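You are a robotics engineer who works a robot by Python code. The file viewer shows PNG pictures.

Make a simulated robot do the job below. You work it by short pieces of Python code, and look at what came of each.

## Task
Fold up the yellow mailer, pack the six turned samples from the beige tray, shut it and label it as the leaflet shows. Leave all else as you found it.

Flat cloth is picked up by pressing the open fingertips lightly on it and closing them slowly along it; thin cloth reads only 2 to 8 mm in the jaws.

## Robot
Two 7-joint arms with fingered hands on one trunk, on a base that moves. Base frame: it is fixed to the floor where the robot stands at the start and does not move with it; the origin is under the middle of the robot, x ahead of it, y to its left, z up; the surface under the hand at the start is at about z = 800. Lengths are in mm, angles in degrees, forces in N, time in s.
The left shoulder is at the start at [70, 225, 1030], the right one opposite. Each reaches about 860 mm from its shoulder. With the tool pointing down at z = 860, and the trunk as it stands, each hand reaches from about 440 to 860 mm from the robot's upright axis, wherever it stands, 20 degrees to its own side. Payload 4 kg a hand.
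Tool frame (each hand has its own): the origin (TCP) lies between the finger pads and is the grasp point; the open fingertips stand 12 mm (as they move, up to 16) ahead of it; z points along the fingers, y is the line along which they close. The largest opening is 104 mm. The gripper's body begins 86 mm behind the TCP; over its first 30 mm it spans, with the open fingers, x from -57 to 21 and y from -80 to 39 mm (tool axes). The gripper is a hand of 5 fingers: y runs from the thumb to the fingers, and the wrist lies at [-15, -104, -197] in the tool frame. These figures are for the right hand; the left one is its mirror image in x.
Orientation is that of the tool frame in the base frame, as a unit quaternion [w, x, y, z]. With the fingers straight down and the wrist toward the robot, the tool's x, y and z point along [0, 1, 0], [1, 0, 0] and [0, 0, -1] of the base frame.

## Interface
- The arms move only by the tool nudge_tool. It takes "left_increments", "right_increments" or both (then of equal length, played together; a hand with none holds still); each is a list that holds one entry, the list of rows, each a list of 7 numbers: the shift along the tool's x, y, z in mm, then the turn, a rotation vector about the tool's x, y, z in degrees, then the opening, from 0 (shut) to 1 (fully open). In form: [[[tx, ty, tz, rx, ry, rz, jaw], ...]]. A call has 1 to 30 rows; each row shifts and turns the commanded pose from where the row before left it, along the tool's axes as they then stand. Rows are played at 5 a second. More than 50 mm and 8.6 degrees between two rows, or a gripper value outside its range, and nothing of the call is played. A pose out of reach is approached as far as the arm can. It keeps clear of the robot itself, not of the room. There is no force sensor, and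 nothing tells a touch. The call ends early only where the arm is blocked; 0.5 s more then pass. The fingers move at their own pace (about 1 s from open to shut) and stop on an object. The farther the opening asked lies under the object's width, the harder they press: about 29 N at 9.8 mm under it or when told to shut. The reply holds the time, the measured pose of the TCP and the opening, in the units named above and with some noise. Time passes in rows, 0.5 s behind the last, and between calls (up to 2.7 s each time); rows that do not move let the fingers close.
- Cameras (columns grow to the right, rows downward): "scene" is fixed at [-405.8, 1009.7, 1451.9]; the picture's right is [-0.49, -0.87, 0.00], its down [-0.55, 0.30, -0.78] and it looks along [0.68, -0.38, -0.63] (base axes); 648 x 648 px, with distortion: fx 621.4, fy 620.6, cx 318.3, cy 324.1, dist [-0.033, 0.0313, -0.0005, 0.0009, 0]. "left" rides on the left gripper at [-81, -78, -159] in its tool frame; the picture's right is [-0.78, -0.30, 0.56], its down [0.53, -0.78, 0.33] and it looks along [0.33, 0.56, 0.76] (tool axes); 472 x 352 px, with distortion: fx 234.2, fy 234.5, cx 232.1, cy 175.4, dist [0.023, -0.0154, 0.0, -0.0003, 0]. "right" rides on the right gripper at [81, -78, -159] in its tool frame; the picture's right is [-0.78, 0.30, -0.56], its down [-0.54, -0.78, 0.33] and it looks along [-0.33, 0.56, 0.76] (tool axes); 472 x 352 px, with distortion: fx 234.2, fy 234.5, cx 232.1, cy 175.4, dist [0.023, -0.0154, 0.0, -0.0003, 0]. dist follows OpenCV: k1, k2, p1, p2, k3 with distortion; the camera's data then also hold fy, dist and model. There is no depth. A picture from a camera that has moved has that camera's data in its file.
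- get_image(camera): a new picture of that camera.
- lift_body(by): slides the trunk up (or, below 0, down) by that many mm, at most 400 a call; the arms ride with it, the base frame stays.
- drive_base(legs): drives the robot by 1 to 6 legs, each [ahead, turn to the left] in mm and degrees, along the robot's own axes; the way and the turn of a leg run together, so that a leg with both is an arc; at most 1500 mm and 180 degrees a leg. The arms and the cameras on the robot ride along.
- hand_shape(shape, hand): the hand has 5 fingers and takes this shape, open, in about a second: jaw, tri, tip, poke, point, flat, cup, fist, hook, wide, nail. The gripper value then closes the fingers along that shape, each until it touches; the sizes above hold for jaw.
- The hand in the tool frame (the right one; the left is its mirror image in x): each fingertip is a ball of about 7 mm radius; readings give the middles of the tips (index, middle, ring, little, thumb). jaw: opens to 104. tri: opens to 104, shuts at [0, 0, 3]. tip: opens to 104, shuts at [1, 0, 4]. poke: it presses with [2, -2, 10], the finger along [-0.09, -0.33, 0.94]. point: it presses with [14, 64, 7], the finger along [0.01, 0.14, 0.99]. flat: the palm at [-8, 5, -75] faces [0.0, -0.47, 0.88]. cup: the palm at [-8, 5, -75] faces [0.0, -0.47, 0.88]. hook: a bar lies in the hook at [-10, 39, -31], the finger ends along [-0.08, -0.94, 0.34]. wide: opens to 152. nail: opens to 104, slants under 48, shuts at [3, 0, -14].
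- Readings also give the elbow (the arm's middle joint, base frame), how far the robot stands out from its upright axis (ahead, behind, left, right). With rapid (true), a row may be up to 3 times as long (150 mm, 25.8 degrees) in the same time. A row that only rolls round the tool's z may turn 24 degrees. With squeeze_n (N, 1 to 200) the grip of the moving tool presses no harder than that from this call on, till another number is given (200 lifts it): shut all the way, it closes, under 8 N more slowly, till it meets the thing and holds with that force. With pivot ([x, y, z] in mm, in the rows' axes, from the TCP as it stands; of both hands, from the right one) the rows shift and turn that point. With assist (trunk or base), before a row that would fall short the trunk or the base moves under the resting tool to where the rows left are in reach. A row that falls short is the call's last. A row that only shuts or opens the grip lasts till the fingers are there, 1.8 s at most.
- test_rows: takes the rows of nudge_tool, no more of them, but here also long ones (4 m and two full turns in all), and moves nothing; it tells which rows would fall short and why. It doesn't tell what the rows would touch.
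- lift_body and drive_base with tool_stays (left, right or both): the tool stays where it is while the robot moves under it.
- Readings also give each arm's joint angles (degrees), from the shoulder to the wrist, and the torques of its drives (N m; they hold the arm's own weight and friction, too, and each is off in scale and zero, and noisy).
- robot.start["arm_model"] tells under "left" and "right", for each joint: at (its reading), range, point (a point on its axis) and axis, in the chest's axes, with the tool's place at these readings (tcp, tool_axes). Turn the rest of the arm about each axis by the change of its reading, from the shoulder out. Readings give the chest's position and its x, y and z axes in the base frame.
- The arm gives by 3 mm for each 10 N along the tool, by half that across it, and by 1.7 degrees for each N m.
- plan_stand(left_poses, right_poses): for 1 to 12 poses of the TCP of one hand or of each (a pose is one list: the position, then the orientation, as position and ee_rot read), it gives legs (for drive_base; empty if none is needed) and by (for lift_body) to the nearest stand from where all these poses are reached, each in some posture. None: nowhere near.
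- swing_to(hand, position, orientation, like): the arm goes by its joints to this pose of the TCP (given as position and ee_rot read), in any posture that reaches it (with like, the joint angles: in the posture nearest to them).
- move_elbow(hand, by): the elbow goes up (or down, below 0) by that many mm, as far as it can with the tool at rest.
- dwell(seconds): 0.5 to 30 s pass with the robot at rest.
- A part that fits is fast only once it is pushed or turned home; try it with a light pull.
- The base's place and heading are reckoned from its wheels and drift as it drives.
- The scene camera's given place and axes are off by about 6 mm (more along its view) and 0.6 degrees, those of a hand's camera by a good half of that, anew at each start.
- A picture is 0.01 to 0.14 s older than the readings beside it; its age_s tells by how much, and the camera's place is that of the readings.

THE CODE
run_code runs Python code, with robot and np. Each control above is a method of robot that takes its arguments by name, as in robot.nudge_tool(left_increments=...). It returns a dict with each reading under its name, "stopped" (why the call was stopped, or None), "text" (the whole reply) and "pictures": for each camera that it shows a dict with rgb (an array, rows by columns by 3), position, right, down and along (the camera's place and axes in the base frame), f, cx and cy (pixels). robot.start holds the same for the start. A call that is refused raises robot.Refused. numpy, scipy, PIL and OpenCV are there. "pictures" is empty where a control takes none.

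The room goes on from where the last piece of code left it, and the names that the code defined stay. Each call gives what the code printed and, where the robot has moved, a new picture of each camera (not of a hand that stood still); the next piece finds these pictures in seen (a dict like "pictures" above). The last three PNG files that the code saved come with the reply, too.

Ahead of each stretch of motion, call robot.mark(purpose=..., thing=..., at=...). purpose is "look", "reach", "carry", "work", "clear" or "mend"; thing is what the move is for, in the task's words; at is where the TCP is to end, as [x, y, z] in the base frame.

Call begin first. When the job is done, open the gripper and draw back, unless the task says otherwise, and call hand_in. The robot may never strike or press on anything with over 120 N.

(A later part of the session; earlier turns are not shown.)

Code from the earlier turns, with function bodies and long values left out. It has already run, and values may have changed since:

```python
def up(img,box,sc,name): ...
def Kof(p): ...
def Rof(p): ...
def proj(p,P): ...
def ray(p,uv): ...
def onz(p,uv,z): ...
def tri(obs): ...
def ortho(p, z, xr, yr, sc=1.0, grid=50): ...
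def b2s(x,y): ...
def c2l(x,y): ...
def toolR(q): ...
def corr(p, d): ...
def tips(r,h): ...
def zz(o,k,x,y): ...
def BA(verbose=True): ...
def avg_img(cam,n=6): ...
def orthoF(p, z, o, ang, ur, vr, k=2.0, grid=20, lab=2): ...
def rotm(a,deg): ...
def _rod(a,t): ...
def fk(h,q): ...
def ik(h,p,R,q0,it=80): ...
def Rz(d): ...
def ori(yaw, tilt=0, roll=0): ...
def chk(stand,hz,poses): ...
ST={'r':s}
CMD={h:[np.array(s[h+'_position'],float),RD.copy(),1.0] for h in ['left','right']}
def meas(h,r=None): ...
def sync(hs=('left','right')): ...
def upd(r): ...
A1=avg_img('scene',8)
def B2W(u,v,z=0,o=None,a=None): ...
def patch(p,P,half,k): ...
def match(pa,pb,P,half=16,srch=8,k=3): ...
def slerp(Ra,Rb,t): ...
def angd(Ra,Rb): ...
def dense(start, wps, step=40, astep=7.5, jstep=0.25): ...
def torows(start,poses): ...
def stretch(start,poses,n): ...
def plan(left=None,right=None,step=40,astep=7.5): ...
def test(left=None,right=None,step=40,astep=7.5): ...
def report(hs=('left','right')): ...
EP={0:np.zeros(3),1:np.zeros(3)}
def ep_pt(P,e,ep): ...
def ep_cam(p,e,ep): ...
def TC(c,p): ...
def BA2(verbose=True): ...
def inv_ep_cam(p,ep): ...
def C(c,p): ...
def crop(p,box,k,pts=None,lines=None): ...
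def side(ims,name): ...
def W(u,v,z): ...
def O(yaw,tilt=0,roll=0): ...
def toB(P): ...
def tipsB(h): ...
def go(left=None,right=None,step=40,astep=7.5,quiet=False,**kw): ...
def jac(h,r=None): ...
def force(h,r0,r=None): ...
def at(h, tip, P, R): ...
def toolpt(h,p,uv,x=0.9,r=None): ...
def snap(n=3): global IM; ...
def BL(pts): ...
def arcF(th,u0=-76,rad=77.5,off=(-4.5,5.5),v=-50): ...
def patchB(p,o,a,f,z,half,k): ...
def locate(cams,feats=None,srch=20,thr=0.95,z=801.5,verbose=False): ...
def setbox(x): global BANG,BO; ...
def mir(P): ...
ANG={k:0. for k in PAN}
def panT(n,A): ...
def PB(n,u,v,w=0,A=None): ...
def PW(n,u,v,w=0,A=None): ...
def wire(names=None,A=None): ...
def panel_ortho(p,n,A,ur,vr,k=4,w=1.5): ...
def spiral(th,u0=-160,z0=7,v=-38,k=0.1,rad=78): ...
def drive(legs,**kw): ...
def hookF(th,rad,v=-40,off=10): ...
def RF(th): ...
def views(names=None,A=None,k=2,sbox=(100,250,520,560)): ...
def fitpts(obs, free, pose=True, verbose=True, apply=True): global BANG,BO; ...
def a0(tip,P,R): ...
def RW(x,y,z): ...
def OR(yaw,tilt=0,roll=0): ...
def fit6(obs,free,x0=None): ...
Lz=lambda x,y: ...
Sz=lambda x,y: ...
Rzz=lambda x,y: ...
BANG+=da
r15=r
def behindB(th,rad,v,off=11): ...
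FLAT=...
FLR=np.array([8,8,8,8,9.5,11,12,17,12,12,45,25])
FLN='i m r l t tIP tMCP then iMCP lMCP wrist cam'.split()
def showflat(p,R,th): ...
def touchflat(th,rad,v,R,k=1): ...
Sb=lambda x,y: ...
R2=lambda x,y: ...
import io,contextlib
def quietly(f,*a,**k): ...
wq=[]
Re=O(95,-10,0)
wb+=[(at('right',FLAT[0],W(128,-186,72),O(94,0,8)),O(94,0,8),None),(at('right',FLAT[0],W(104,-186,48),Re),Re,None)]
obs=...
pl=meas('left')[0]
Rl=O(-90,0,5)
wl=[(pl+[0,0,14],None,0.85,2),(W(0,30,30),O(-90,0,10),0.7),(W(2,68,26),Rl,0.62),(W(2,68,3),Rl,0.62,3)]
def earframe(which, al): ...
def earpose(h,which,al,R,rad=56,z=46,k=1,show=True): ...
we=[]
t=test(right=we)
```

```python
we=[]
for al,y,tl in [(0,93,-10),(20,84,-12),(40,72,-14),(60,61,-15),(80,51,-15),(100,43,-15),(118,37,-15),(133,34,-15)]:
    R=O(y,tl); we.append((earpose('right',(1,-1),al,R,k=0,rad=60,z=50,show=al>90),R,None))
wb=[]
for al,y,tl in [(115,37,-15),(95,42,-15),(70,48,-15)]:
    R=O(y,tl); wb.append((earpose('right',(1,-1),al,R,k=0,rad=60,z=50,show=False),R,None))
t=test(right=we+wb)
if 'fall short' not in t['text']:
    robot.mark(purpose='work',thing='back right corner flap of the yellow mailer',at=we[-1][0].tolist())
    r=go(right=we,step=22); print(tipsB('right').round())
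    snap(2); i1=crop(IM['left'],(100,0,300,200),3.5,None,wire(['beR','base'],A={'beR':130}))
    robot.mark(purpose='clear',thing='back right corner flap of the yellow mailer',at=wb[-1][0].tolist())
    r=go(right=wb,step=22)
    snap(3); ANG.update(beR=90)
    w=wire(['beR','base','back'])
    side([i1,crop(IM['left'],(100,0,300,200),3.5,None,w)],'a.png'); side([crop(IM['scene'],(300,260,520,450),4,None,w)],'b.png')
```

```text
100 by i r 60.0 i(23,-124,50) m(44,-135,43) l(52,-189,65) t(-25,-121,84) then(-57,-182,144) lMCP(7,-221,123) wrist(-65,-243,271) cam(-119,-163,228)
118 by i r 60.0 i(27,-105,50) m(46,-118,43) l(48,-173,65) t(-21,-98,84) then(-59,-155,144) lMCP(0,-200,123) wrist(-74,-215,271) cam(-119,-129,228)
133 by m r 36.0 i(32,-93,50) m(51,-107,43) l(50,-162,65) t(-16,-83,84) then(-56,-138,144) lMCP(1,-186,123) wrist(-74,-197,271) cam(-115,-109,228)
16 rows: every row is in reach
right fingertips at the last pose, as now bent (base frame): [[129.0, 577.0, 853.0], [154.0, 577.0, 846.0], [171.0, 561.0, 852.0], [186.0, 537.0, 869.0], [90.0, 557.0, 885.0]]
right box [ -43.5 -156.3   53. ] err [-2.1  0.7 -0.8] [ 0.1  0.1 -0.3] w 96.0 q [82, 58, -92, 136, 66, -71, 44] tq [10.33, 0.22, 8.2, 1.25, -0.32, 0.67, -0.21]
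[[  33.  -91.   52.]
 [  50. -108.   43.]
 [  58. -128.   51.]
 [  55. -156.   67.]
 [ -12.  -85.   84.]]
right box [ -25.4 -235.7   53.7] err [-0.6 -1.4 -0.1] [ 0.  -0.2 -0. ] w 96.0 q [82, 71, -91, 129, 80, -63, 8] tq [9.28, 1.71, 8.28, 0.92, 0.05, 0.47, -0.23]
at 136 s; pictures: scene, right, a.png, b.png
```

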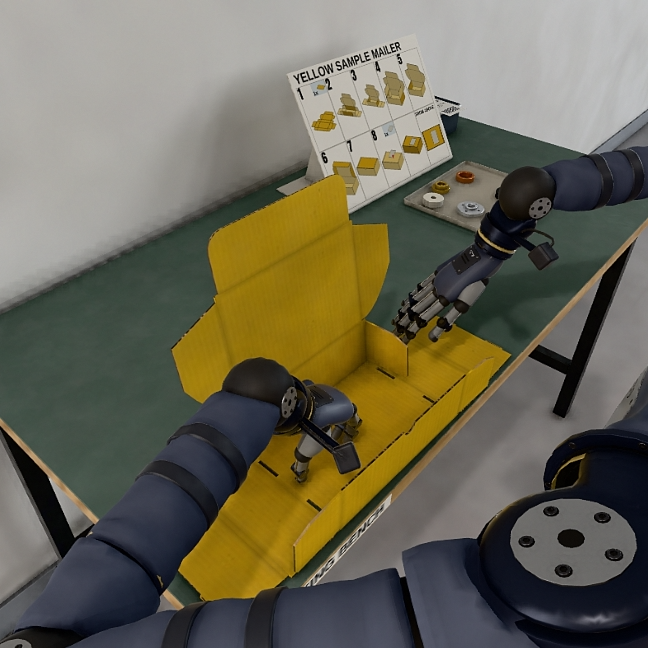

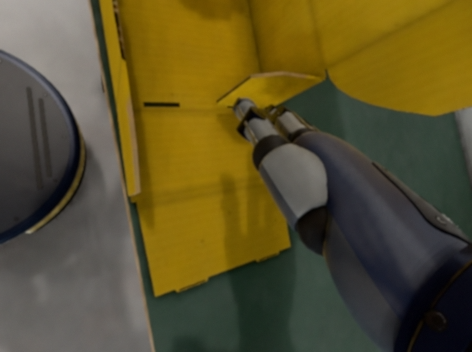

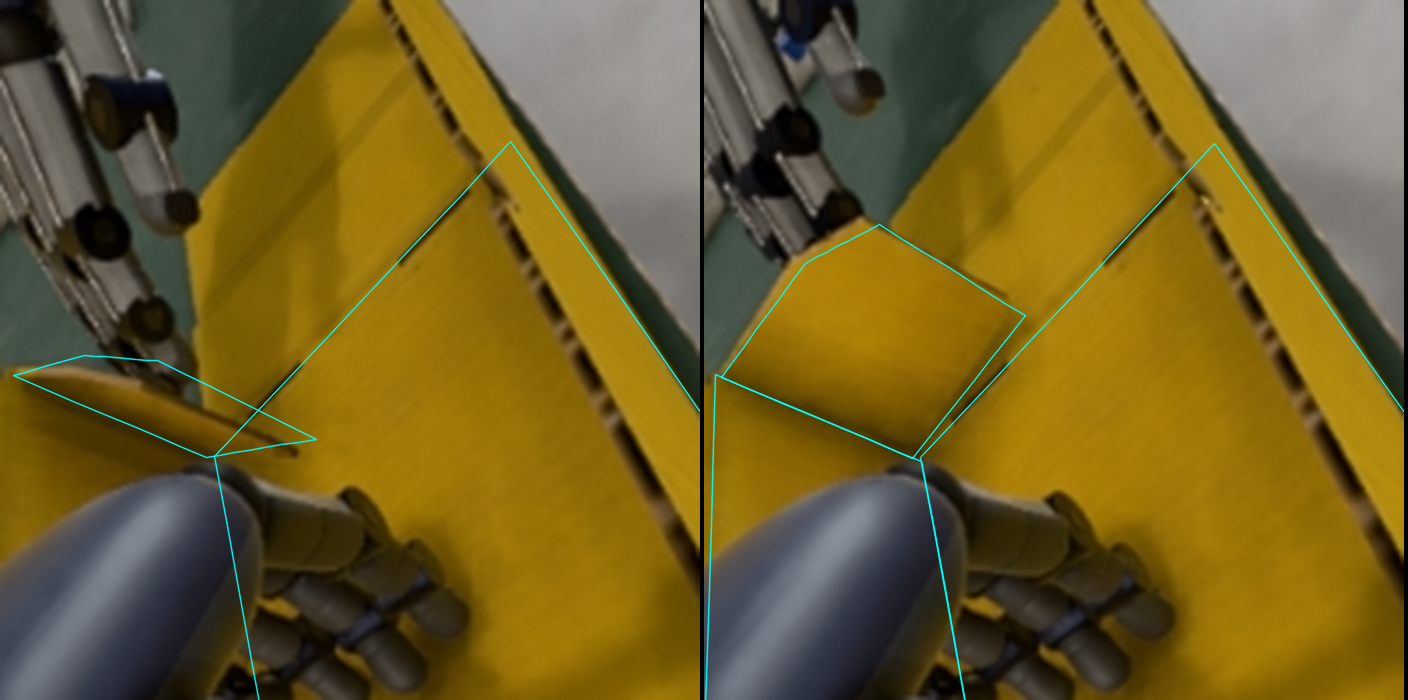

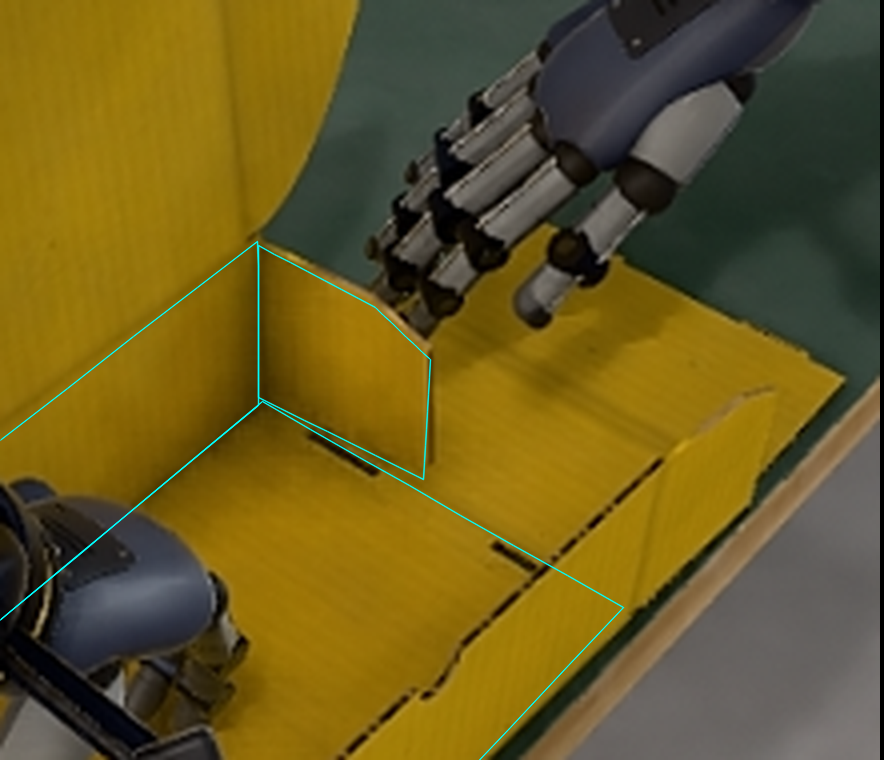

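```python
ANG.update(beR=87,back=82,lid=0)
x=locate(['scene'],[(76,-288),(-75,-288),(-43,-121),(44,121),(-43,121),(76,287)],srch=10,thr=0.9)
robot.mark(purpose='reach',thing='front right corner flap of the yellow mailer',at=meas('right')[0].tolist())
r=drive([[-110,0]],tool_stays='both'); print(r['text'][-300:]); print(tipsB('left').round(),force('left',r15))
snap(4)
w=wire()
side([crop(IM['left'],(100,0,472,352),2,None,w),crop(IM['right'],(60,0,400,352),2,None,w)],'a.png'); side([crop(IM['scene'],(150,150,540,620),2.2,None,w)],'b.png')
```

```text
too few
[-449.2  548.    17.4] [-448.3, 547.0, 1119.1]
left box [ 0.5 63.5 15.1] err [-1.5 -4.5 12.1] [-0.3 -0.4 -0. ] w 63.6 q [69, 40, -80, 97, 91, -55, -39] tq [8.41, 3.53, 1.76, -0.2, -0.77, -0.8, -0.18]
right box [ -27.  -235.5   52.8] err [-2.2 -1.2 -1. ] [ 0.  -0.2 -0.1] w 96.0 q [83, 58, -89, 105, 86, -64, -4] tq [12.73, 1.13, 9.37, 0.46, 0.17, 0.54, -0.15]
15]
right_elbow: [-52.6, 159.0, 1092.8]
trunk travel left (down, up): [-614.0, 326.0]
robot x, y, heading: [-449.2, 548.0, 17.4]
stands out: [610.0, 270.0, 492.0, 562.0]
chest position: [-448.3, 547.0, 1119.1]
chest axes: [[0.9544, 0.2984, 0.0016], [-0.2984, 0.9544, 0.0004], [-0.0014, -0.0009, 1.0]]
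[[ -5.  20.  12.]
 [ 12.  24.  12.]
 [ 26.  23.  18.]
 [ 42.  21.  33.]
 [  1. 104.  13.]] [ -0.2   5.  -11.4]
at 138 s; pictures: scene, a.png, b.png
```

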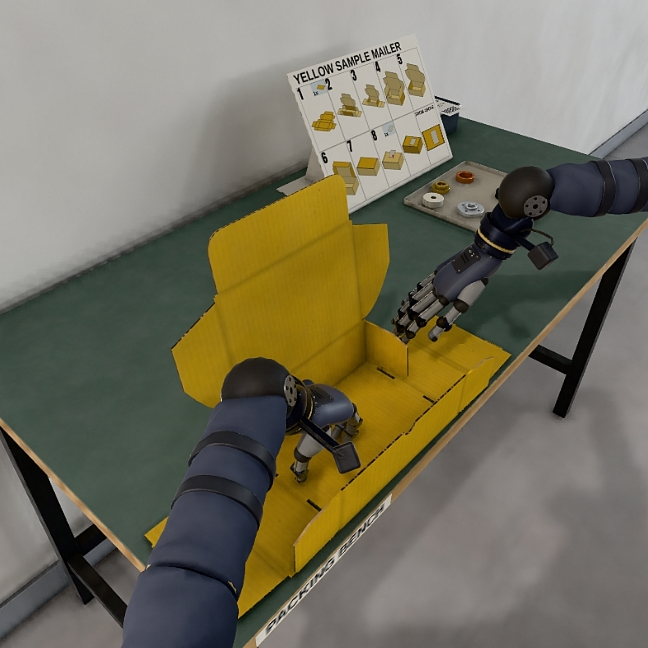

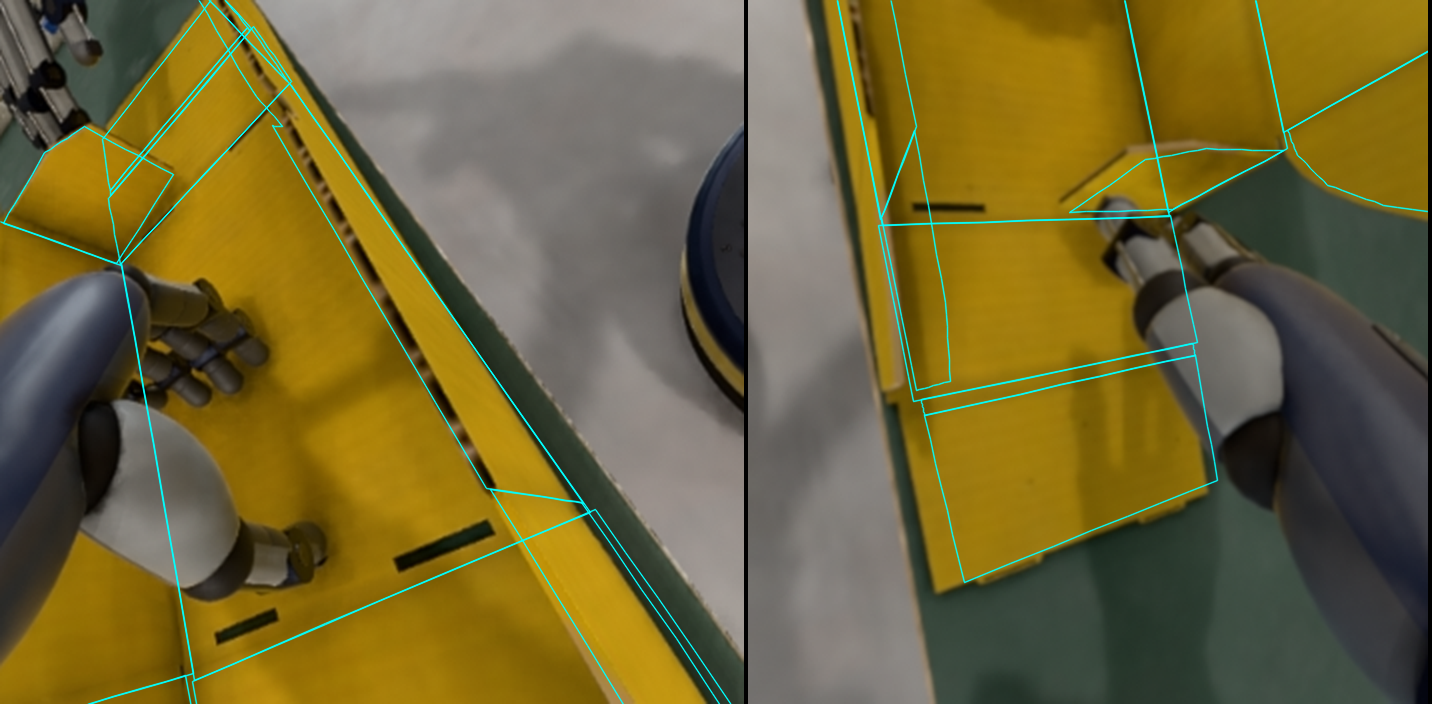

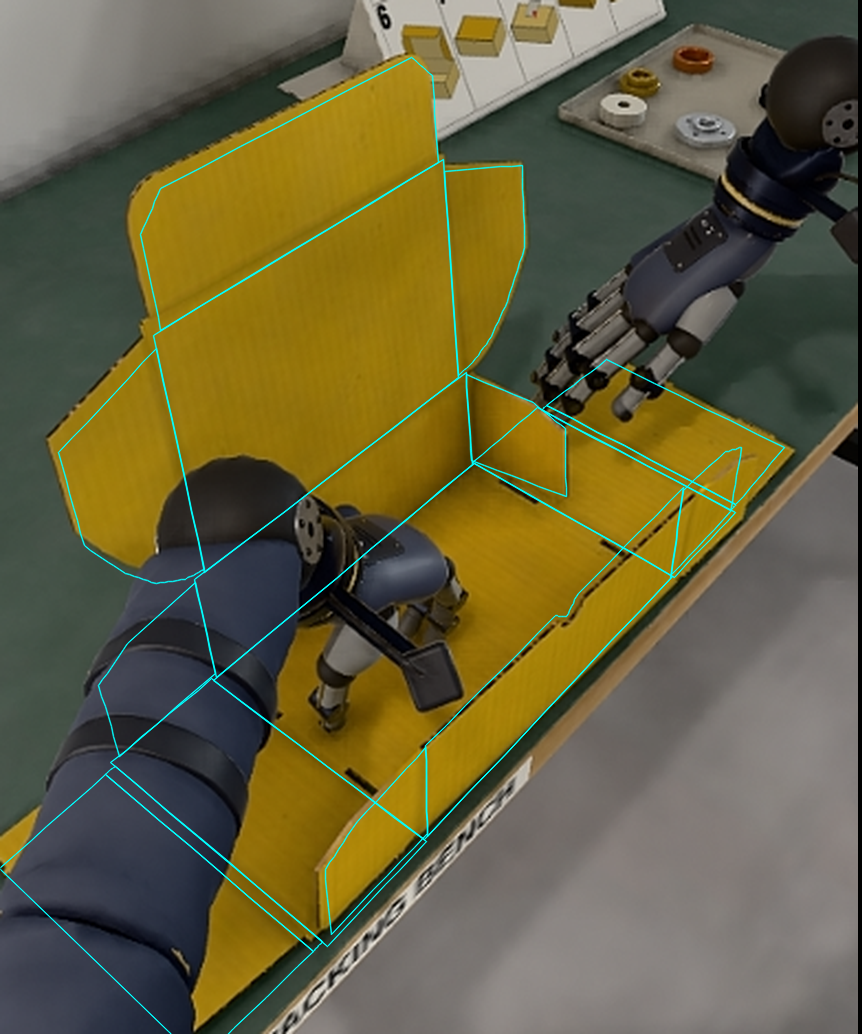

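```python
Sb=lambda x,y: zz((150,150),2.2,x,y); R2=lambda x,y: zz((60,0),2,x-748,y); L2=lambda x,y: zz((100,0),2,x,y)
ZM=1.0
os_=[('scene','inR',-76,-289,1.5,Sb(795,450)),('scene','base',44,-121,1.5,Sb(519,491)),('scene','base',-43,121,1.5,Sb(362,781)),('scene','inL',76,289,1.5,np.array([144.5,534.5]))]
or_=[('right','base',-43,-121,1.5,R2(949,208)),('right','inR',-76,-289,1.5,R2(936,591)),('right','inR',76,-289,1.5,R2(1208,490))]
ol_=[('left','base',-43,121,1.5,L2(445,546)),('left','base',44,121,1.5,L2(246,627)),('left','base',-60,-121,1.5,L2(266,121)),('left','base',-27,-121,1.5,L2(228,152))]
for o_ in (os_,or_,ol_): fitpts(o_,[],apply=False)
```

```text
shift [ 2.4 -0.7] turn -2.38 {} res [-0.2, 1.2, -1.4, -0.7, 2.1, 0.8, -0.1, -0.8]
shift [-4.5 -0.7] turn -1.41 {} res [0.2, -0.5, 0.5, 0.4, -1.2, 0.0]
shift [ 0.  -0.9] turn -1.0 {} res [-0.2, -0.5, -0.1, 1.6, 0.4, -4.8, -0.4, 0.4]
at 138 s; pictures: none, as the robot has not moved
```

```python
setbox([-3,-0.7,-1.7]); EP[1]=EP[1]+np.r_[(Rz(BANG)@[4.5,0,0])[:2],0.4]
ANG['front']=92
def earframe(which,al):
    su,sv=which; a=np.radians(al)
    Cc=np.array([su*(85. if su>0 else 80.),sv*125.,0]); d=np.array([-su*np.sin(a),sv*np.cos(a),0]); n=np.array([su*np.cos(a),sv*np.sin(a),0])
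    return Cc,d,n
we=[]
for al,y,tl,rad,k in [(-12,40,-33,62,1),(10,42,-33,62,1),(35,44,-33,62,1),(60,45,-33,48,0),(85,43,-33,48,0),(105,40,-33,48,0),(120,38,-33,50,0),(134,38,-33,52,0)]:
    R=O(y,tl); we.append((earpose('right',(-1,-1),al,R,k=k,rad=rad,z=45 if k else 52),R,None))
R=we[0][1]
pre=[(at('right',FLAT[1],W(0,-205,100),O(45,-22)),O(45,-22),None),(at('right',FLAT[1],W(-100,-200,102),R),R,None),(we[0][0]+Rz(BANG)@[-5,0,25],R,None)]
t=test(right=pre+we)
```

```text
box now [ 43.6 707. ] 18.72
-12 by r r 83.0 i(-133,-167,54) m(-114,-181,45) l(-103,-230,75) t(-172,-154,97) then(-190,-200,174) lMCP(-134,-246,148) wrist(-169,-233,309) cam(-230,-159,263)
10 by m r 62.0 i(-98,-175,54) m(-79,-188,45) l(-66,-236,75) t(-137,-163,97) then(-153,-209,174) lMCP(-96,-254,148) wrist(-132,-242,309) cam(-195,-170,263)
35 by m r 62.0 i(-72,-169,54) m(-52,-181,45) l(-38,-229,75) t(-111,-158,97) then(-126,-205,174) lMCP(-67,-248,148) wrist(-104,-237,309) cam(-170,-167,263)
60 by i r 48.0 i(-43,-157,52) m(-23,-169,43) l(-8,-217,73) t(-83,-148,95) then(-97,-194,172) lMCP(-37,-236,146) wrist(-74,-226,307) cam(-141,-158,261)
85 by i r 48.0 i(-33,-139,52) m(-14,-151,43) l(-0,-200,73) t(-73,-128,95) then(-88,-174,172) lMCP(-30,-218,146) wrist(-66,-207,307) cam(-131,-136,261)
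105 by i r 48.0 i(-31,-122,52) m(-13,-136,43) l(-2,-184,73) t(-70,-109,95) then(-88,-154,172) lMCP(-32,-201,146) wrist(-68,-188,307) cam(-129,-114,261)
120 by i r 50.0 i(-32,-108,52) m(-14,-123,43) l(-5,-172,73) t(-70,-94,95) then(-90,-138,172) lMCP(-36,-187,146) wrist(-71,-173,307) cam(-129,-97,261)
134 by i r 52.0 i(-36,-96,52) m(-18,-110,43) l(-9,-159,73) t(-74,-81,95) then(-94,-126,172) lMCP(-40,-175,146) wrist(-75,-161,307) cam(-133,-84,261)
16 rows: every row is in reach
right fingertips at the last pose, as now bent (base frame): [[41.0, 606.0, 854.0], [64.0, 598.0, 845.0], [79.0, 581.0, 853.0], [91.0, 560.0, 875.0], [5.0, 604.0, 895.0]]
at 138 s; pictures: scene
```

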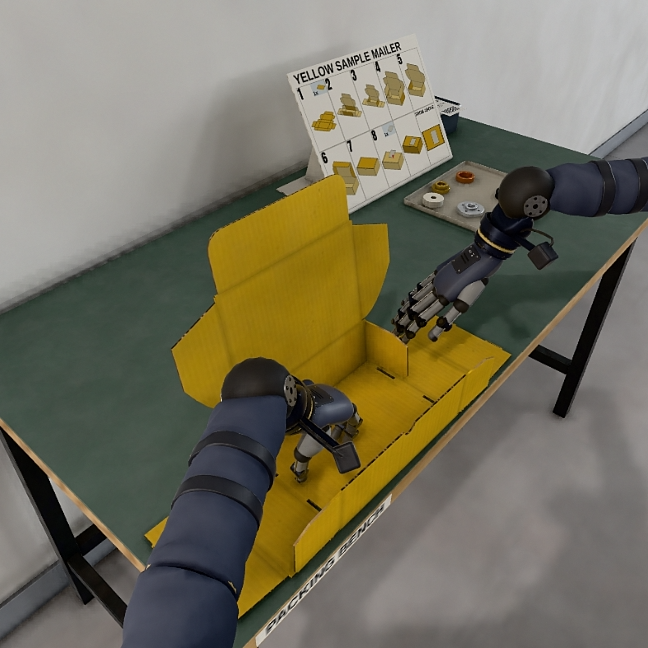

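```python
R=O(38,-33); we[-1]=(earpose('right',(-1,-1),138,R,k=0,rad=52,z=52,show=False),R,None)
wb=[]
for al,y in [(118,38),(95,41),(68,44)]:
    R=O(y,-33); wb.append((earpose('right',(-1,-1),al,R,k=0,rad=50,z=52,show=False),R,None))
robot.mark(purpose='reach',thing='front right corner flap of the yellow mailer',at=we[0][0].tolist())
r=go(right=pre+we[:1],step=35)
robot.mark(purpose='work',thing='front right corner flap of the yellow mailer',at=we[-1][0].tolist())
r=go(right=we[1:],step=22); print(tipsB('right').round())
snap(2); i1=crop(IM['right'],(100,20,340,260),3,None,wire(['feR','base'],A={'feR':135}))
robot.mark(purpose='clear',thing='front right corner flap of the yellow mailer',at=wb[-1][0].tolist())
r=go(right=wb,step=22)
snap(3); ANG.update(feR=90,front=88)
w=wire(['beR','feR','base','back','front'])
side([i1,crop(IM['right'],(100,20,340,260),3,None,w)],'a.png'); side([crop(IM['scene'],(300,280,520,470),4,None,w),crop(IM['left'],(100,0,300,200),3.5,None,w)],'b.png')
```

```text
right box [-198.  -235.    87.8] err [-3.5 -0.1  0.5] [ 0.1 -0.3 -0. ] w 96.0 q [87, 66, -89, 136, 85, -86, 29] tq [9.63, 0.57, 8.0, 0.48, 0.15, 0.05, -0.18]
right box [-103.4 -157.4   85.4] err [-1.3  0.7 -0.1] [-0.2 -0.2 -0.3] w 96.0 q [89, 44, -91, 115, 86, -85, 32] tq [13.39, 1.08, 9.41, 0.44, 0.11, 0.25, -0.18]
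[[ -36.  -90.   54.]
 [ -21. -107.   42.]
 [  -9. -126.   52.]
 [  -5. -150.   74.]
 [ -72.  -81.   95.]]
right box [ -97.2 -225.5   84.2] err [-3.1 -1.2 -1.3] [ 0.2 -0.2 -0.2] w 96.0 q [88, 54, -90, 115, 87, -85, 15] tq [12.76, 0.2, 8.93, -0.03, 0.1, 0.06, -0.16]
at 145 s; pictures: scene, right, left, a.png, b.png
```

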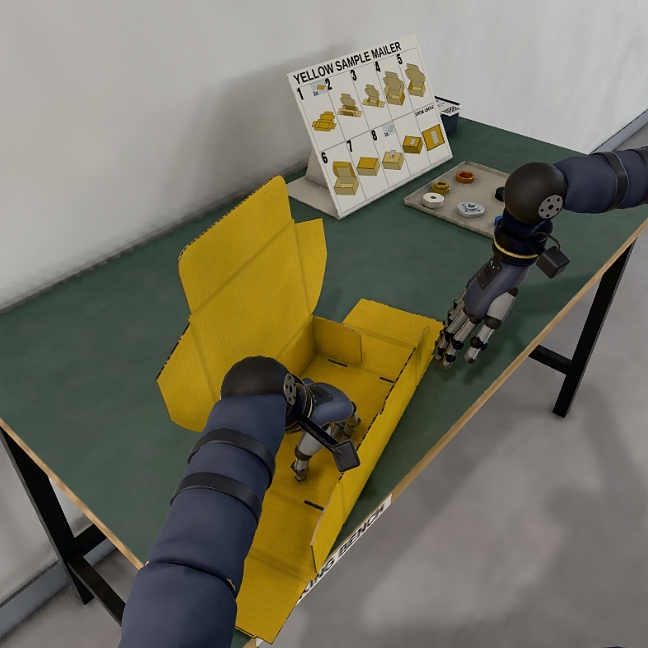

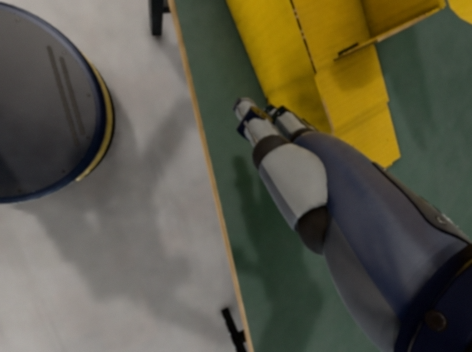

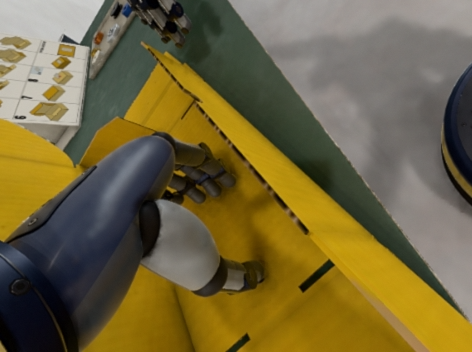

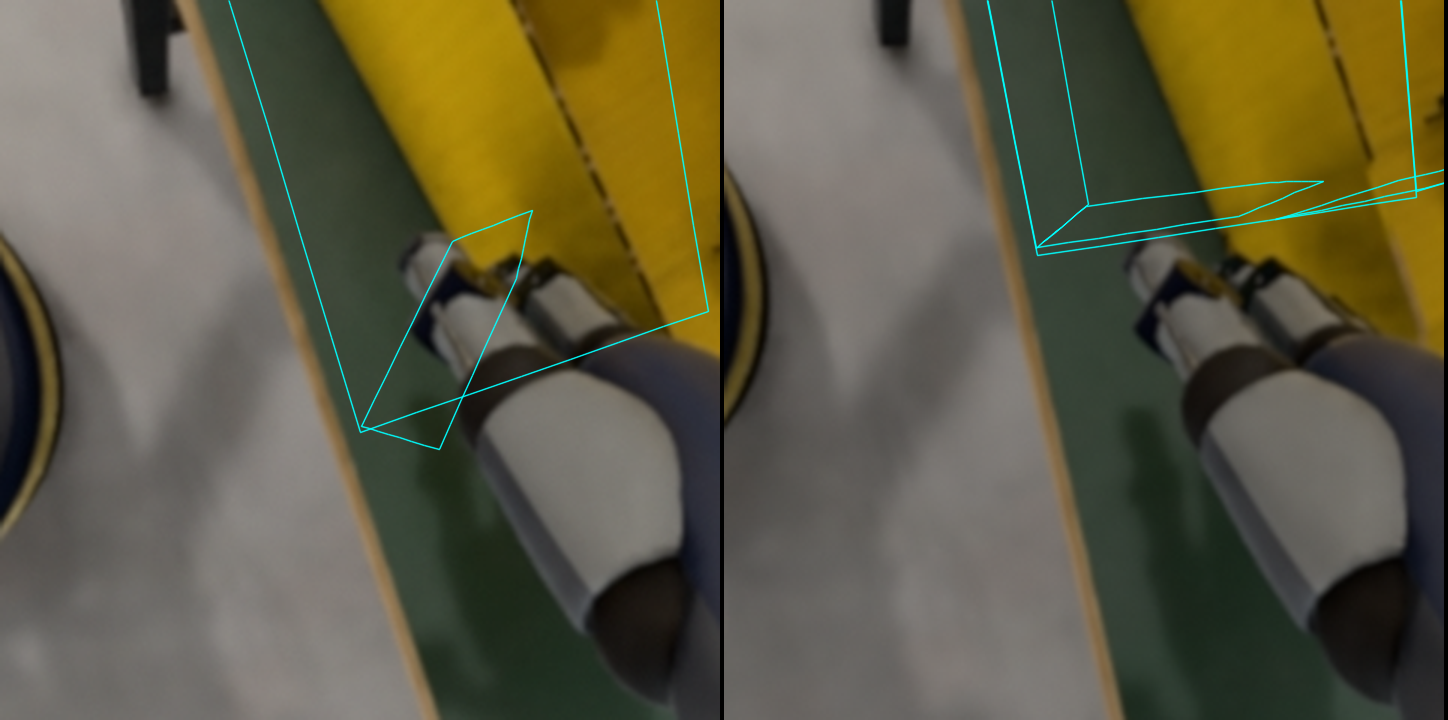

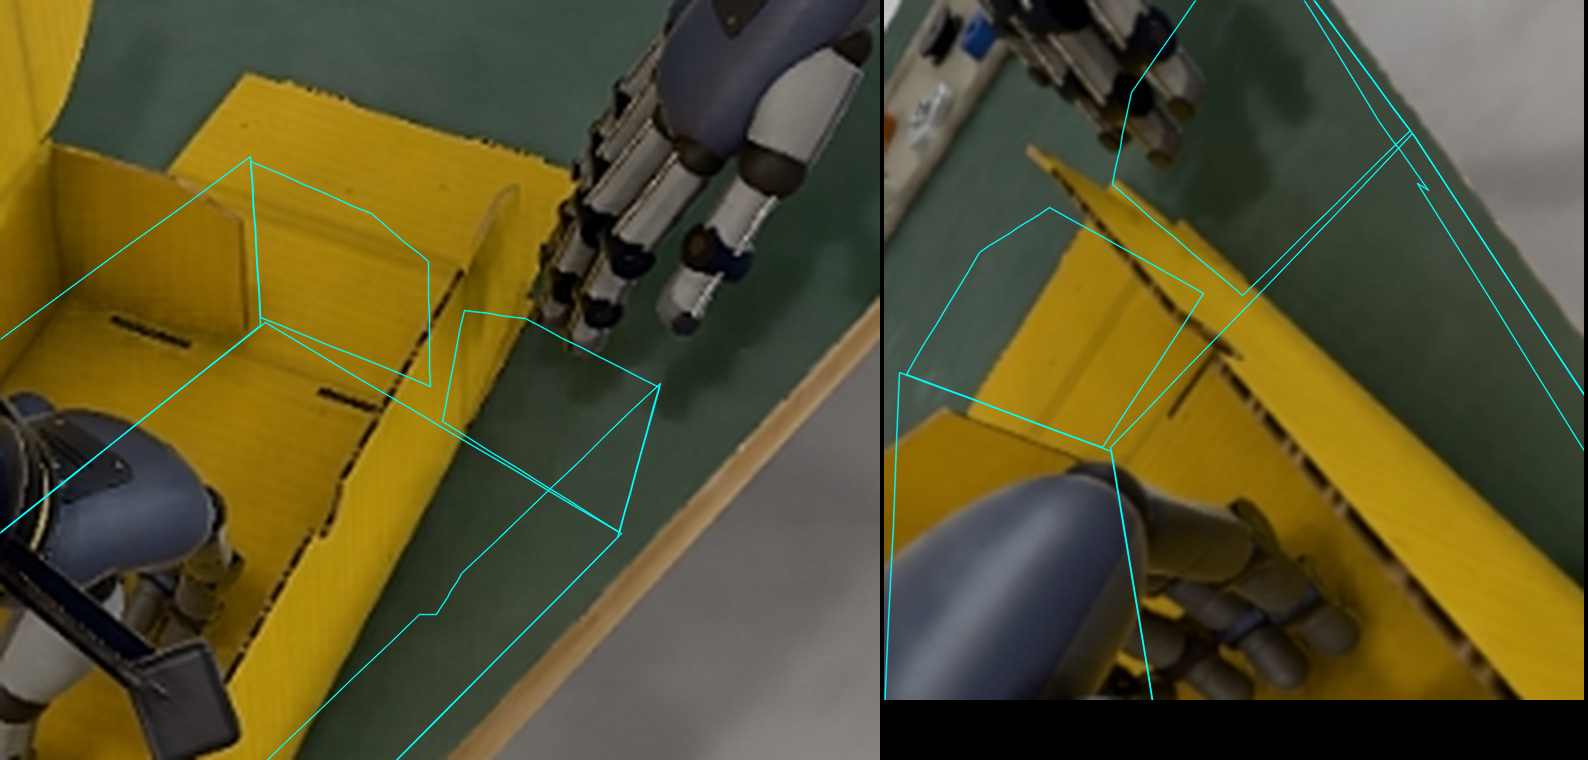

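```python
snap(4)
Sb=lambda x,y: zz((300,280),4,x,y); L3_=lambda x,y: zz((100,0),3.5,x-884,y)
setbox([25,0,18]); ANG.update(feR=15,front=95)
obs=[('scene','inR',76,-289,1.5,Sb(248,73)),('scene','base',44,-121,1.5,Sb(151,332)),('scene','inL',-76,289,1.5,np.array([274,643])),('scene','front',-159,-125,0,Sb(462,270)),('scene','feR',-141,-202,0,Sb(518,186)),('scene','beR',142,-202,0,Sb(242,217)),('scene','beR',85,-202,0,Sb(246,328)),('scene','back',160,-118,1.5,Sb(47,143)),('scene','duR',289,-186,1.5,np.array([322,218.5])),('scene','duL',289,186,1.5,np.array([156,379])),
('left','front',-159,125,0,np.array([308,233])),('left','feR',-141,-202,0,L3_(1030,149)),('left','base',-27,121,1.5,np.array([301,289])),('right','base',44,-121,1.5,np.array([347.5,48.5])),('right','inR',76,-289,1.5,np.array([398,159]))]
fitpts(obs,['front','feR','beR','back','lid'])
report(); print(force('left',r15),tipsB('left').round(),ST['r']['chest position'])
print(toB(onz(C('scene',A1),[(393,492),(519,355),(0,419),(215,640)],800)).round(),BANG)
w=wire()
side([crop(IM['left'],(100,0,472,352),2,None,w),crop(IM['scene'],(130,160,500,648),1.5,None,w)],'a.png')
```

```text
box now [ 67.2 715.1] 36.72
shift [14.2 10. ] turn -2.29 {'front': 97.1, 'feR': 2.7, 'beR': 87.5, 'back': 84.7, 'lid': -5.0} res [-1.4, 0.3, -1.5, -0.2, -2.4, -0.6, -2.0, -0.3, -1.0, -0.6, 0.4, -0.4, 0.4, 1.3, -0.9, 1.1, 0.4, -1.2, -0.1, -0.5, 0.5, 0.1, 5.7, -0.3, 1.0, -2.1, 1.0, 2.2, -0.3, 0.1]
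left box [-17.9  57.2  14.3] err [-1.6 -4.5 11.3] [-0.5 -0.1  0.1] w 66.8 q [69, 40, -80, 97, 91, -54, -39] tq [12.59, 2.36, 6.75, 1.68, 0.04, 0.42, -0.05]
right box [-192.4 -194.5   84.2] err [-3.4 -0.3 -1.3] [ 0.1 -0.2 -0.2] w 96.0 q [88, 54, -90, 115, 87, -85, 15] tq [12.76, 0.2, 8.93, -0.03, 0.1, 0.06, -0.16]
[0.2 3.6 0. ] [[-33.  21.  10.]
 [-16.  16.  11.]
 [ -2.  12.  17.]
 [ 12.   6.  32.]
 [ -8.  96.  11.]] [-448.9, 549.3, 1121.5]
[[-120.   59.    0.]
 [-205. -271.    0.]
 [ 413.  197.    0.]
 [ -22.  312.    0.]] 34.428044550546005
at 145 s; pictures: a.png
```

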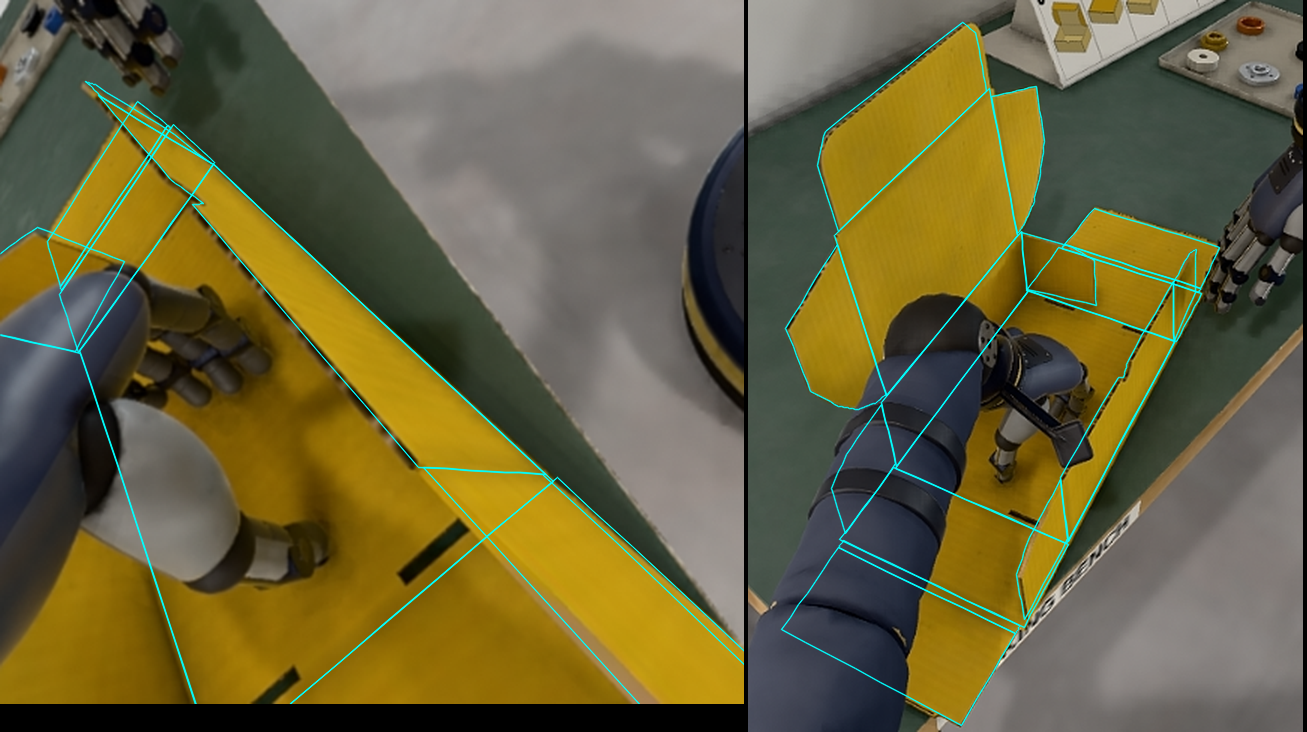

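```python
sync()
def drive(legs,**kw):
    r=upd(robot.drive_base(legs=legs,**kw)); sync(); print(r['robot x, y, heading'],r['chest position']); report(); return r
def edge_dist(P):
    e=onz(C('scene',A1),[(393,492),(519,355)],800); d=e[0]-e[1]; d/=np.linalg.norm(d); n=np.array([d[1],-d[0],0]); return (P-e[0])@n, np.degrees(np.arctan2(n[1],n[0]))
fc=W(-81,0,0); dist,TA=edge_dist(fc); print(dist,TA)
Rq=O(0,-50)
wr1=[(CMD['right'][0]+[0,0,52],None,None),(at('right',FLAT[1],W(-52,-92,100),Rq),Rq,None),(at('right',FLAT[1],W(-48,-92,52),Rq),Rq,None,2)]
wl1=[(CMD['left'][0]+[0,0,9],None,None)]
BANG=float(TA); BO=(fc+Rz(TA)@[81-dist-35,0,0])[:2]
print(toB(CMD['left'][0]).round())
Rq2=O(0,-50); Rl=O(-90,0,-6)
wr2=[(at('right',FLAT[1],W(-56,-92,52),Rq2),Rq2,None,8)]
wl2=[(W(-63,65,23),Rl,None,8)]
t=test(wl1+wl2,wr1+wr2)
if 'fall short' not in t['text']:
    robot.mark(purpose='mend',thing='yellow mailer, square and out over the bench edge',at=wr2[-1][0].tolist())
    r=go(wl1,wr1); r=go(wl2,wr2); r17=r
    snap(4); ANG['front']=95
    w=wire()
    side([crop(IM['left'],(100,0,472,352),2,None,w),crop(IM['right'],(60,0,400,352),2,None,w)],'a.png'); side([crop(IM['scene'],(150,170,560,640),2.2,None,w)],'b.png')
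```

```text
52.51089098570439 19.998625064279352
[53. 71. 14.]
17 rows: every row is in reach
left fingertips at the last pose, as now bent (base frame): [[-75.0, 685.0, 819.0], [-59.0, 691.0, 818.0], [-43.0, 695.0, 820.0], [-27.0, 699.0, 831.0], [-96.0, 761.0, 820.0]]
right fingertips at the last pose, as now bent (base frame): [[-27.0, 600.0, 864.0], [-17.0, 579.0, 853.0], [-11.0, 558.0, 862.0], [-8.0, 536.0, 886.0], [-45.0, 624.0, 909.0]]
left box [54.2 73.1 22. ] err [ 0.8  1.9 -1.3] [ 0.1 -0.  -0.1] w 61.9 q [69, 40, -79, 97, 91, -56, -38] tq [14.65, 1.99, 9.0, 2.7, 0.36, 1.1, 0.09]
right box [-17.9 -89.5 121.5] err [0.3 1.1 0.9] [-0.3  0.  -0.2] w 96.0 q [93, 26, -92, 88, 102, -98, 46] tq [16.74, 1.13, 8.89, -0.08, 0.18, -0.06, -0.17]
left box [-62.6  66.9  23.1] err [0.4 1.9 0.1] [0.3 0.  0.3] w 63.3 q [67, 45, -81, 114, 92, -57, -23] tq [12.51, 1.91, 8.26, 2.38, 0.56, 0.9, 0.0]
right box [-135.5  -81.9  122.3] err [-0.  -0.3  1.7] [0.  0.1 0. ] w 96.0 q [93, 36, -92, 116, 105, -92, 77] tq [13.28, 0.13, 8.76, -0.58, 0.38, -0.05, -0.24]
at 150 s; pictures: scene, right, left, a.png, b.png
```

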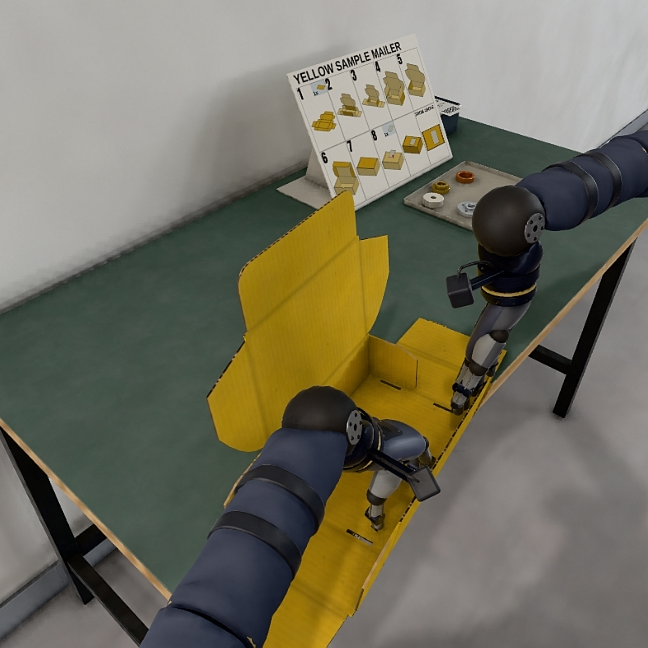

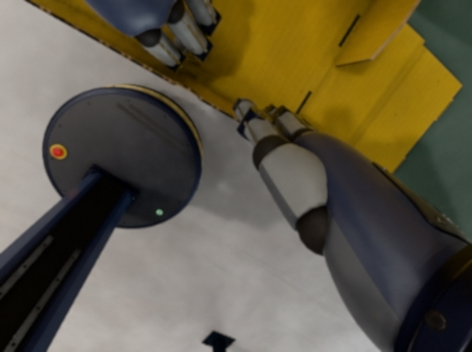

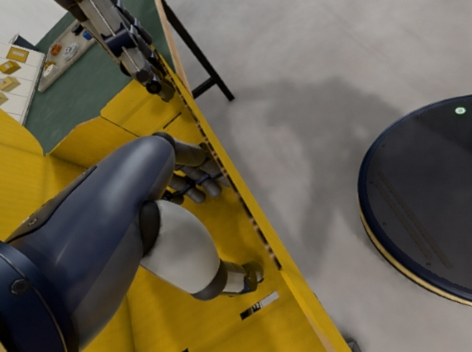

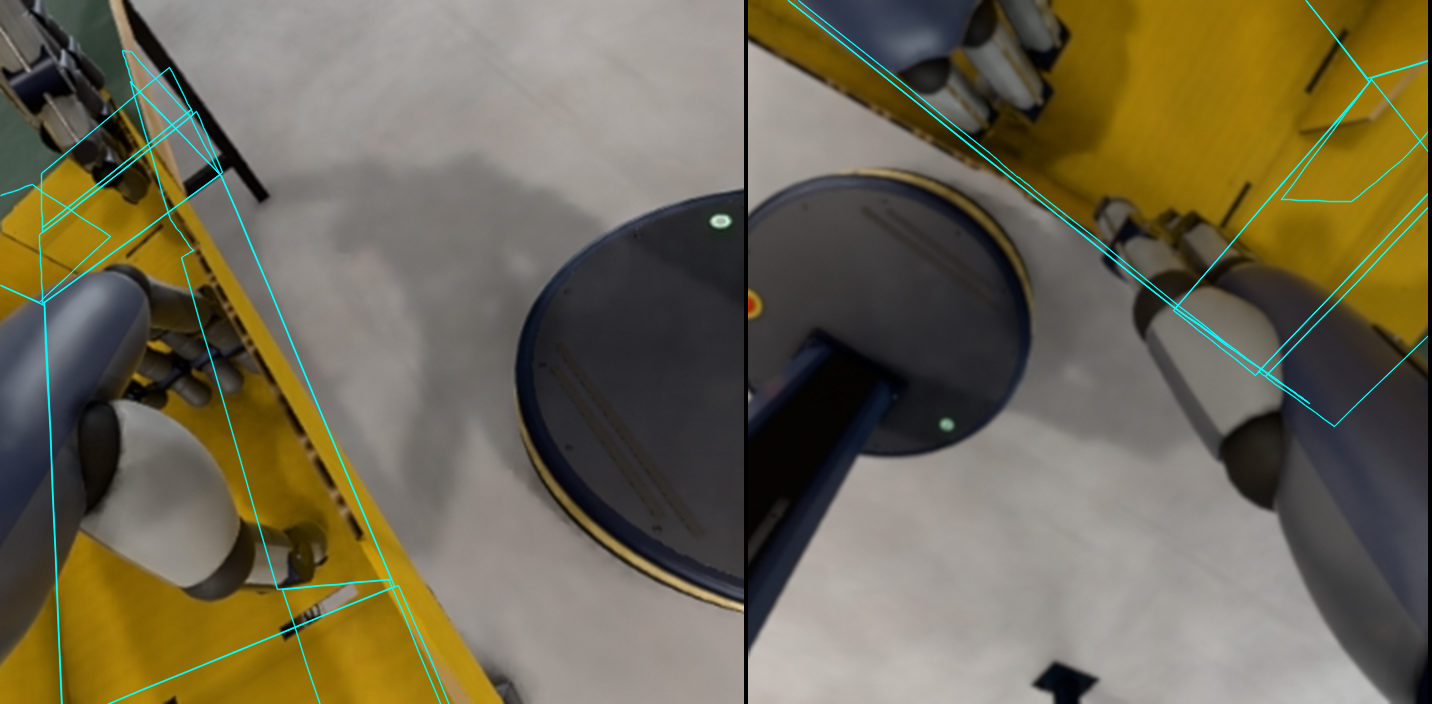

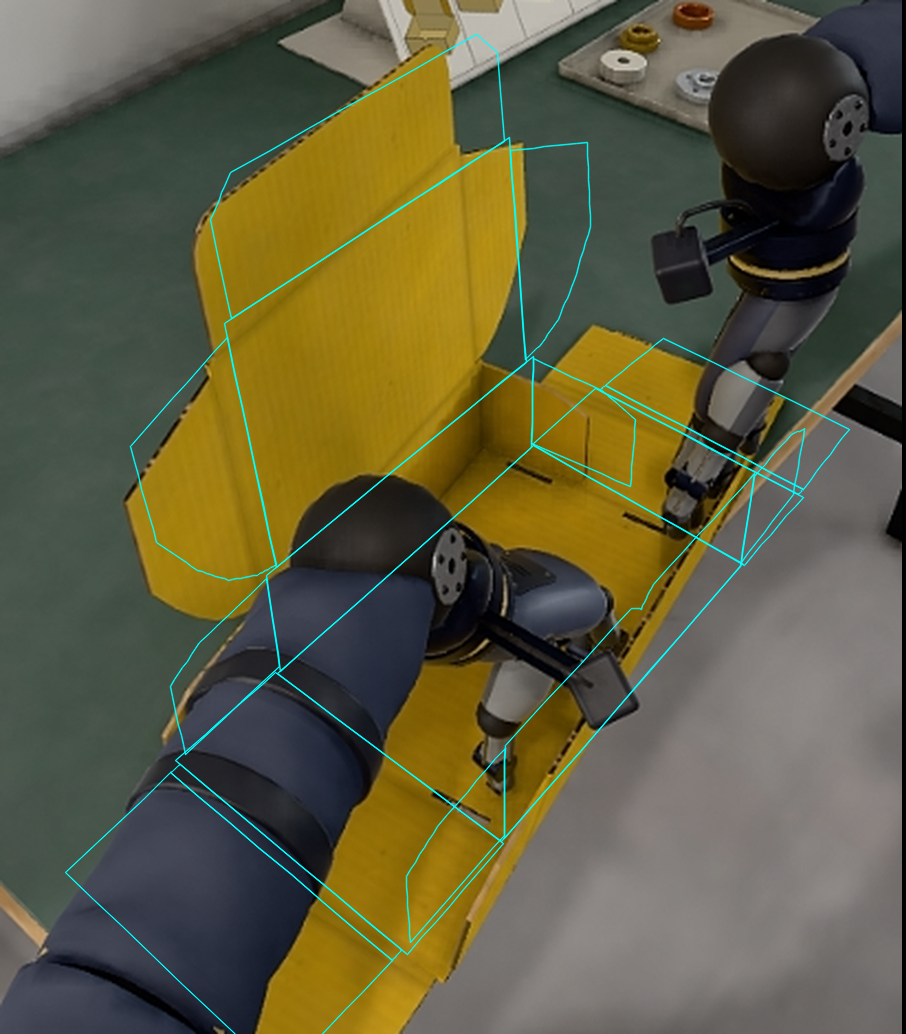

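```python
Sb=lambda x,y: zz((150,170),2.2,x,y); R2=lambda x,y: zz((60,0),2,x-748,y); L2=lambda x,y: zz((100,0),2,x,y)
obs=[('scene','inR',76,-289,1.5,Sb(596,326)),('scene','base',44,-121,1.5,Sb(529,472)),('scene','base',-43,121,1.5,Sb(461,807)),('scene','front',-159,125,0,Sb(551,774)),('scene','beR',142,-202,0,Sb(586,413)),('scene','back',160,-118,1.5,Sb(479,360)),('scene','duR',289,-186,1.5,Sb(523,144)),('scene','duL',289,186,1.5,Sb(125,502)),('scene','outL',-82.5,206.5,1.5,Sb(445,981)),
('left','front',-159,125,0,L2(360,538)),('left','base',-43,121,1.5,L2(318,613)),('left','inR',76,-289,1.5,L2(3,234)),('right','base',44,-121,1.5,R2(1327,62)),('right','inR',76,-289,1.5,np.array([461.5,87]))]
ANG['front']=80
F3=fit6(obs,['front','beR','back','lid'],[0,15,0,0,0,10])
print(tipsB('left').round(),tipsB('right').round())
for a in [('front',-159,125),('front',-159,30),('front',-159,-100),('base',-81,125),('base',-81,-125),('base',81,0),('inR',-76,-289),('inL',-76,289)]: print(a,F3(*a).round())
```

```text
[ 8.4 12.2 -0.1  0.1 -0.3  8.6] {'front': 85.0, 'beR': 87.5, 'back': 85.4, 'lid': -4.5} [-3.8, -0.6, -2.4, -0.1, -0.5, -1.0, -2.1, -2.0, 0.4, 0.3, -1.9, 2.3, -0.2, -0.5, 0.5, -0.4, -0.3, -1.5, 1.6, 0.4, 1.2, -2.0, -0.8, -6.4, 0.1, 0.6, -1.1, 0.1]
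[[-69.  28.  20.]
 [-52.  28.  17.]
 [-36.  27.  21.]
 [-18.  24.  32.]
 [-63. 107.  21.]] [[ -55.  -70.   64.]
 [ -52.  -93.   54.]
 [ -52. -114.   63.]
 [ -60. -137.   87.]
 [ -64.  -40.  110.]]
('front', -159, 125) [-98. 123.  78.]
('front', -159, 30) [-83.  29.  78.]
('front', -159, -100) [ -64. -100.   78.]
('base', -81, 125) [-90. 124.   1.]
('base', -81, -125) [ -53. -123.    0.]
('base', 81, 0) [89. 24.  1.]
('inR', -76, -289) [ -23. -285.    0.]
('inL', -76, 289) [-110.  287.    1.]
at 150 s; pictures: none, as the robot has not moved
```

```python
robot.mark(purpose='carry',thing='yellow mailer, square and out over the bench edge',at=(CMD['right'][0]+Rz(BANG)@[-26,0,0]).tolist())
r=go(right=[(CMD['right'][0]+Rz(BANG)@[-26,0,0],None,None,4)])
Rl=O(-90,0,0)
robot.mark(purpose='reach',thing='base of the yellow mailer',at=W(8,66,2).tolist())
r=go([(W(-40,66,24),Rl,0.8,2),(W(8,66,24),Rl,0.95,2)],[(CMD['right'][0]+Rz(BANG)@[20,0,0],None,None),(CMD['right'][0]+Rz(BANG)@[20,-15,55],None,None,2)]); r18=r
snap(4); ANG['front']=92
w=wire()
side([crop(IM['left'],(100,0,472,352),2,None,w),crop(IM['right'],(60,0,472,352),2,None,w)],'a.png'); side([crop(IM['scene'],(150,170,560,640),2.2,None,w)],'b.png')
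```

```text
right box [-160.1  -82.   122.2] err [ 1.4 -0.4  1.6] [0.  0.1 0. ] w 96.0 q [93, 38, -91, 122, 105, -91, 81] tq [12.6, -0.12, 8.2, -0.53, 0.34, -0.14, -0.24]
left box [ 9.8 65.8 24. ] err [ 1.8 -0.2  0. ] [ 0.2  0.2 -0.1] w 97.0 q [68, 41, -79, 103, 92, -58, -32] tq [14.37, 2.0, 8.51, 2.38, 0.39, 1.06, 0.08]
right box [-142.2  -95.   176.7] err [-0.7  1.6  1.1] [ 0.1  0.1 -0.1] w 96.0 q [98, 39, -88, 117, 112, -97, 77] tq [12.75, -0.4, 8.35, -1.34, 0.36, -0.17, -0.25]
at 152 s; pictures: scene, right, left, a.png, b.png
```

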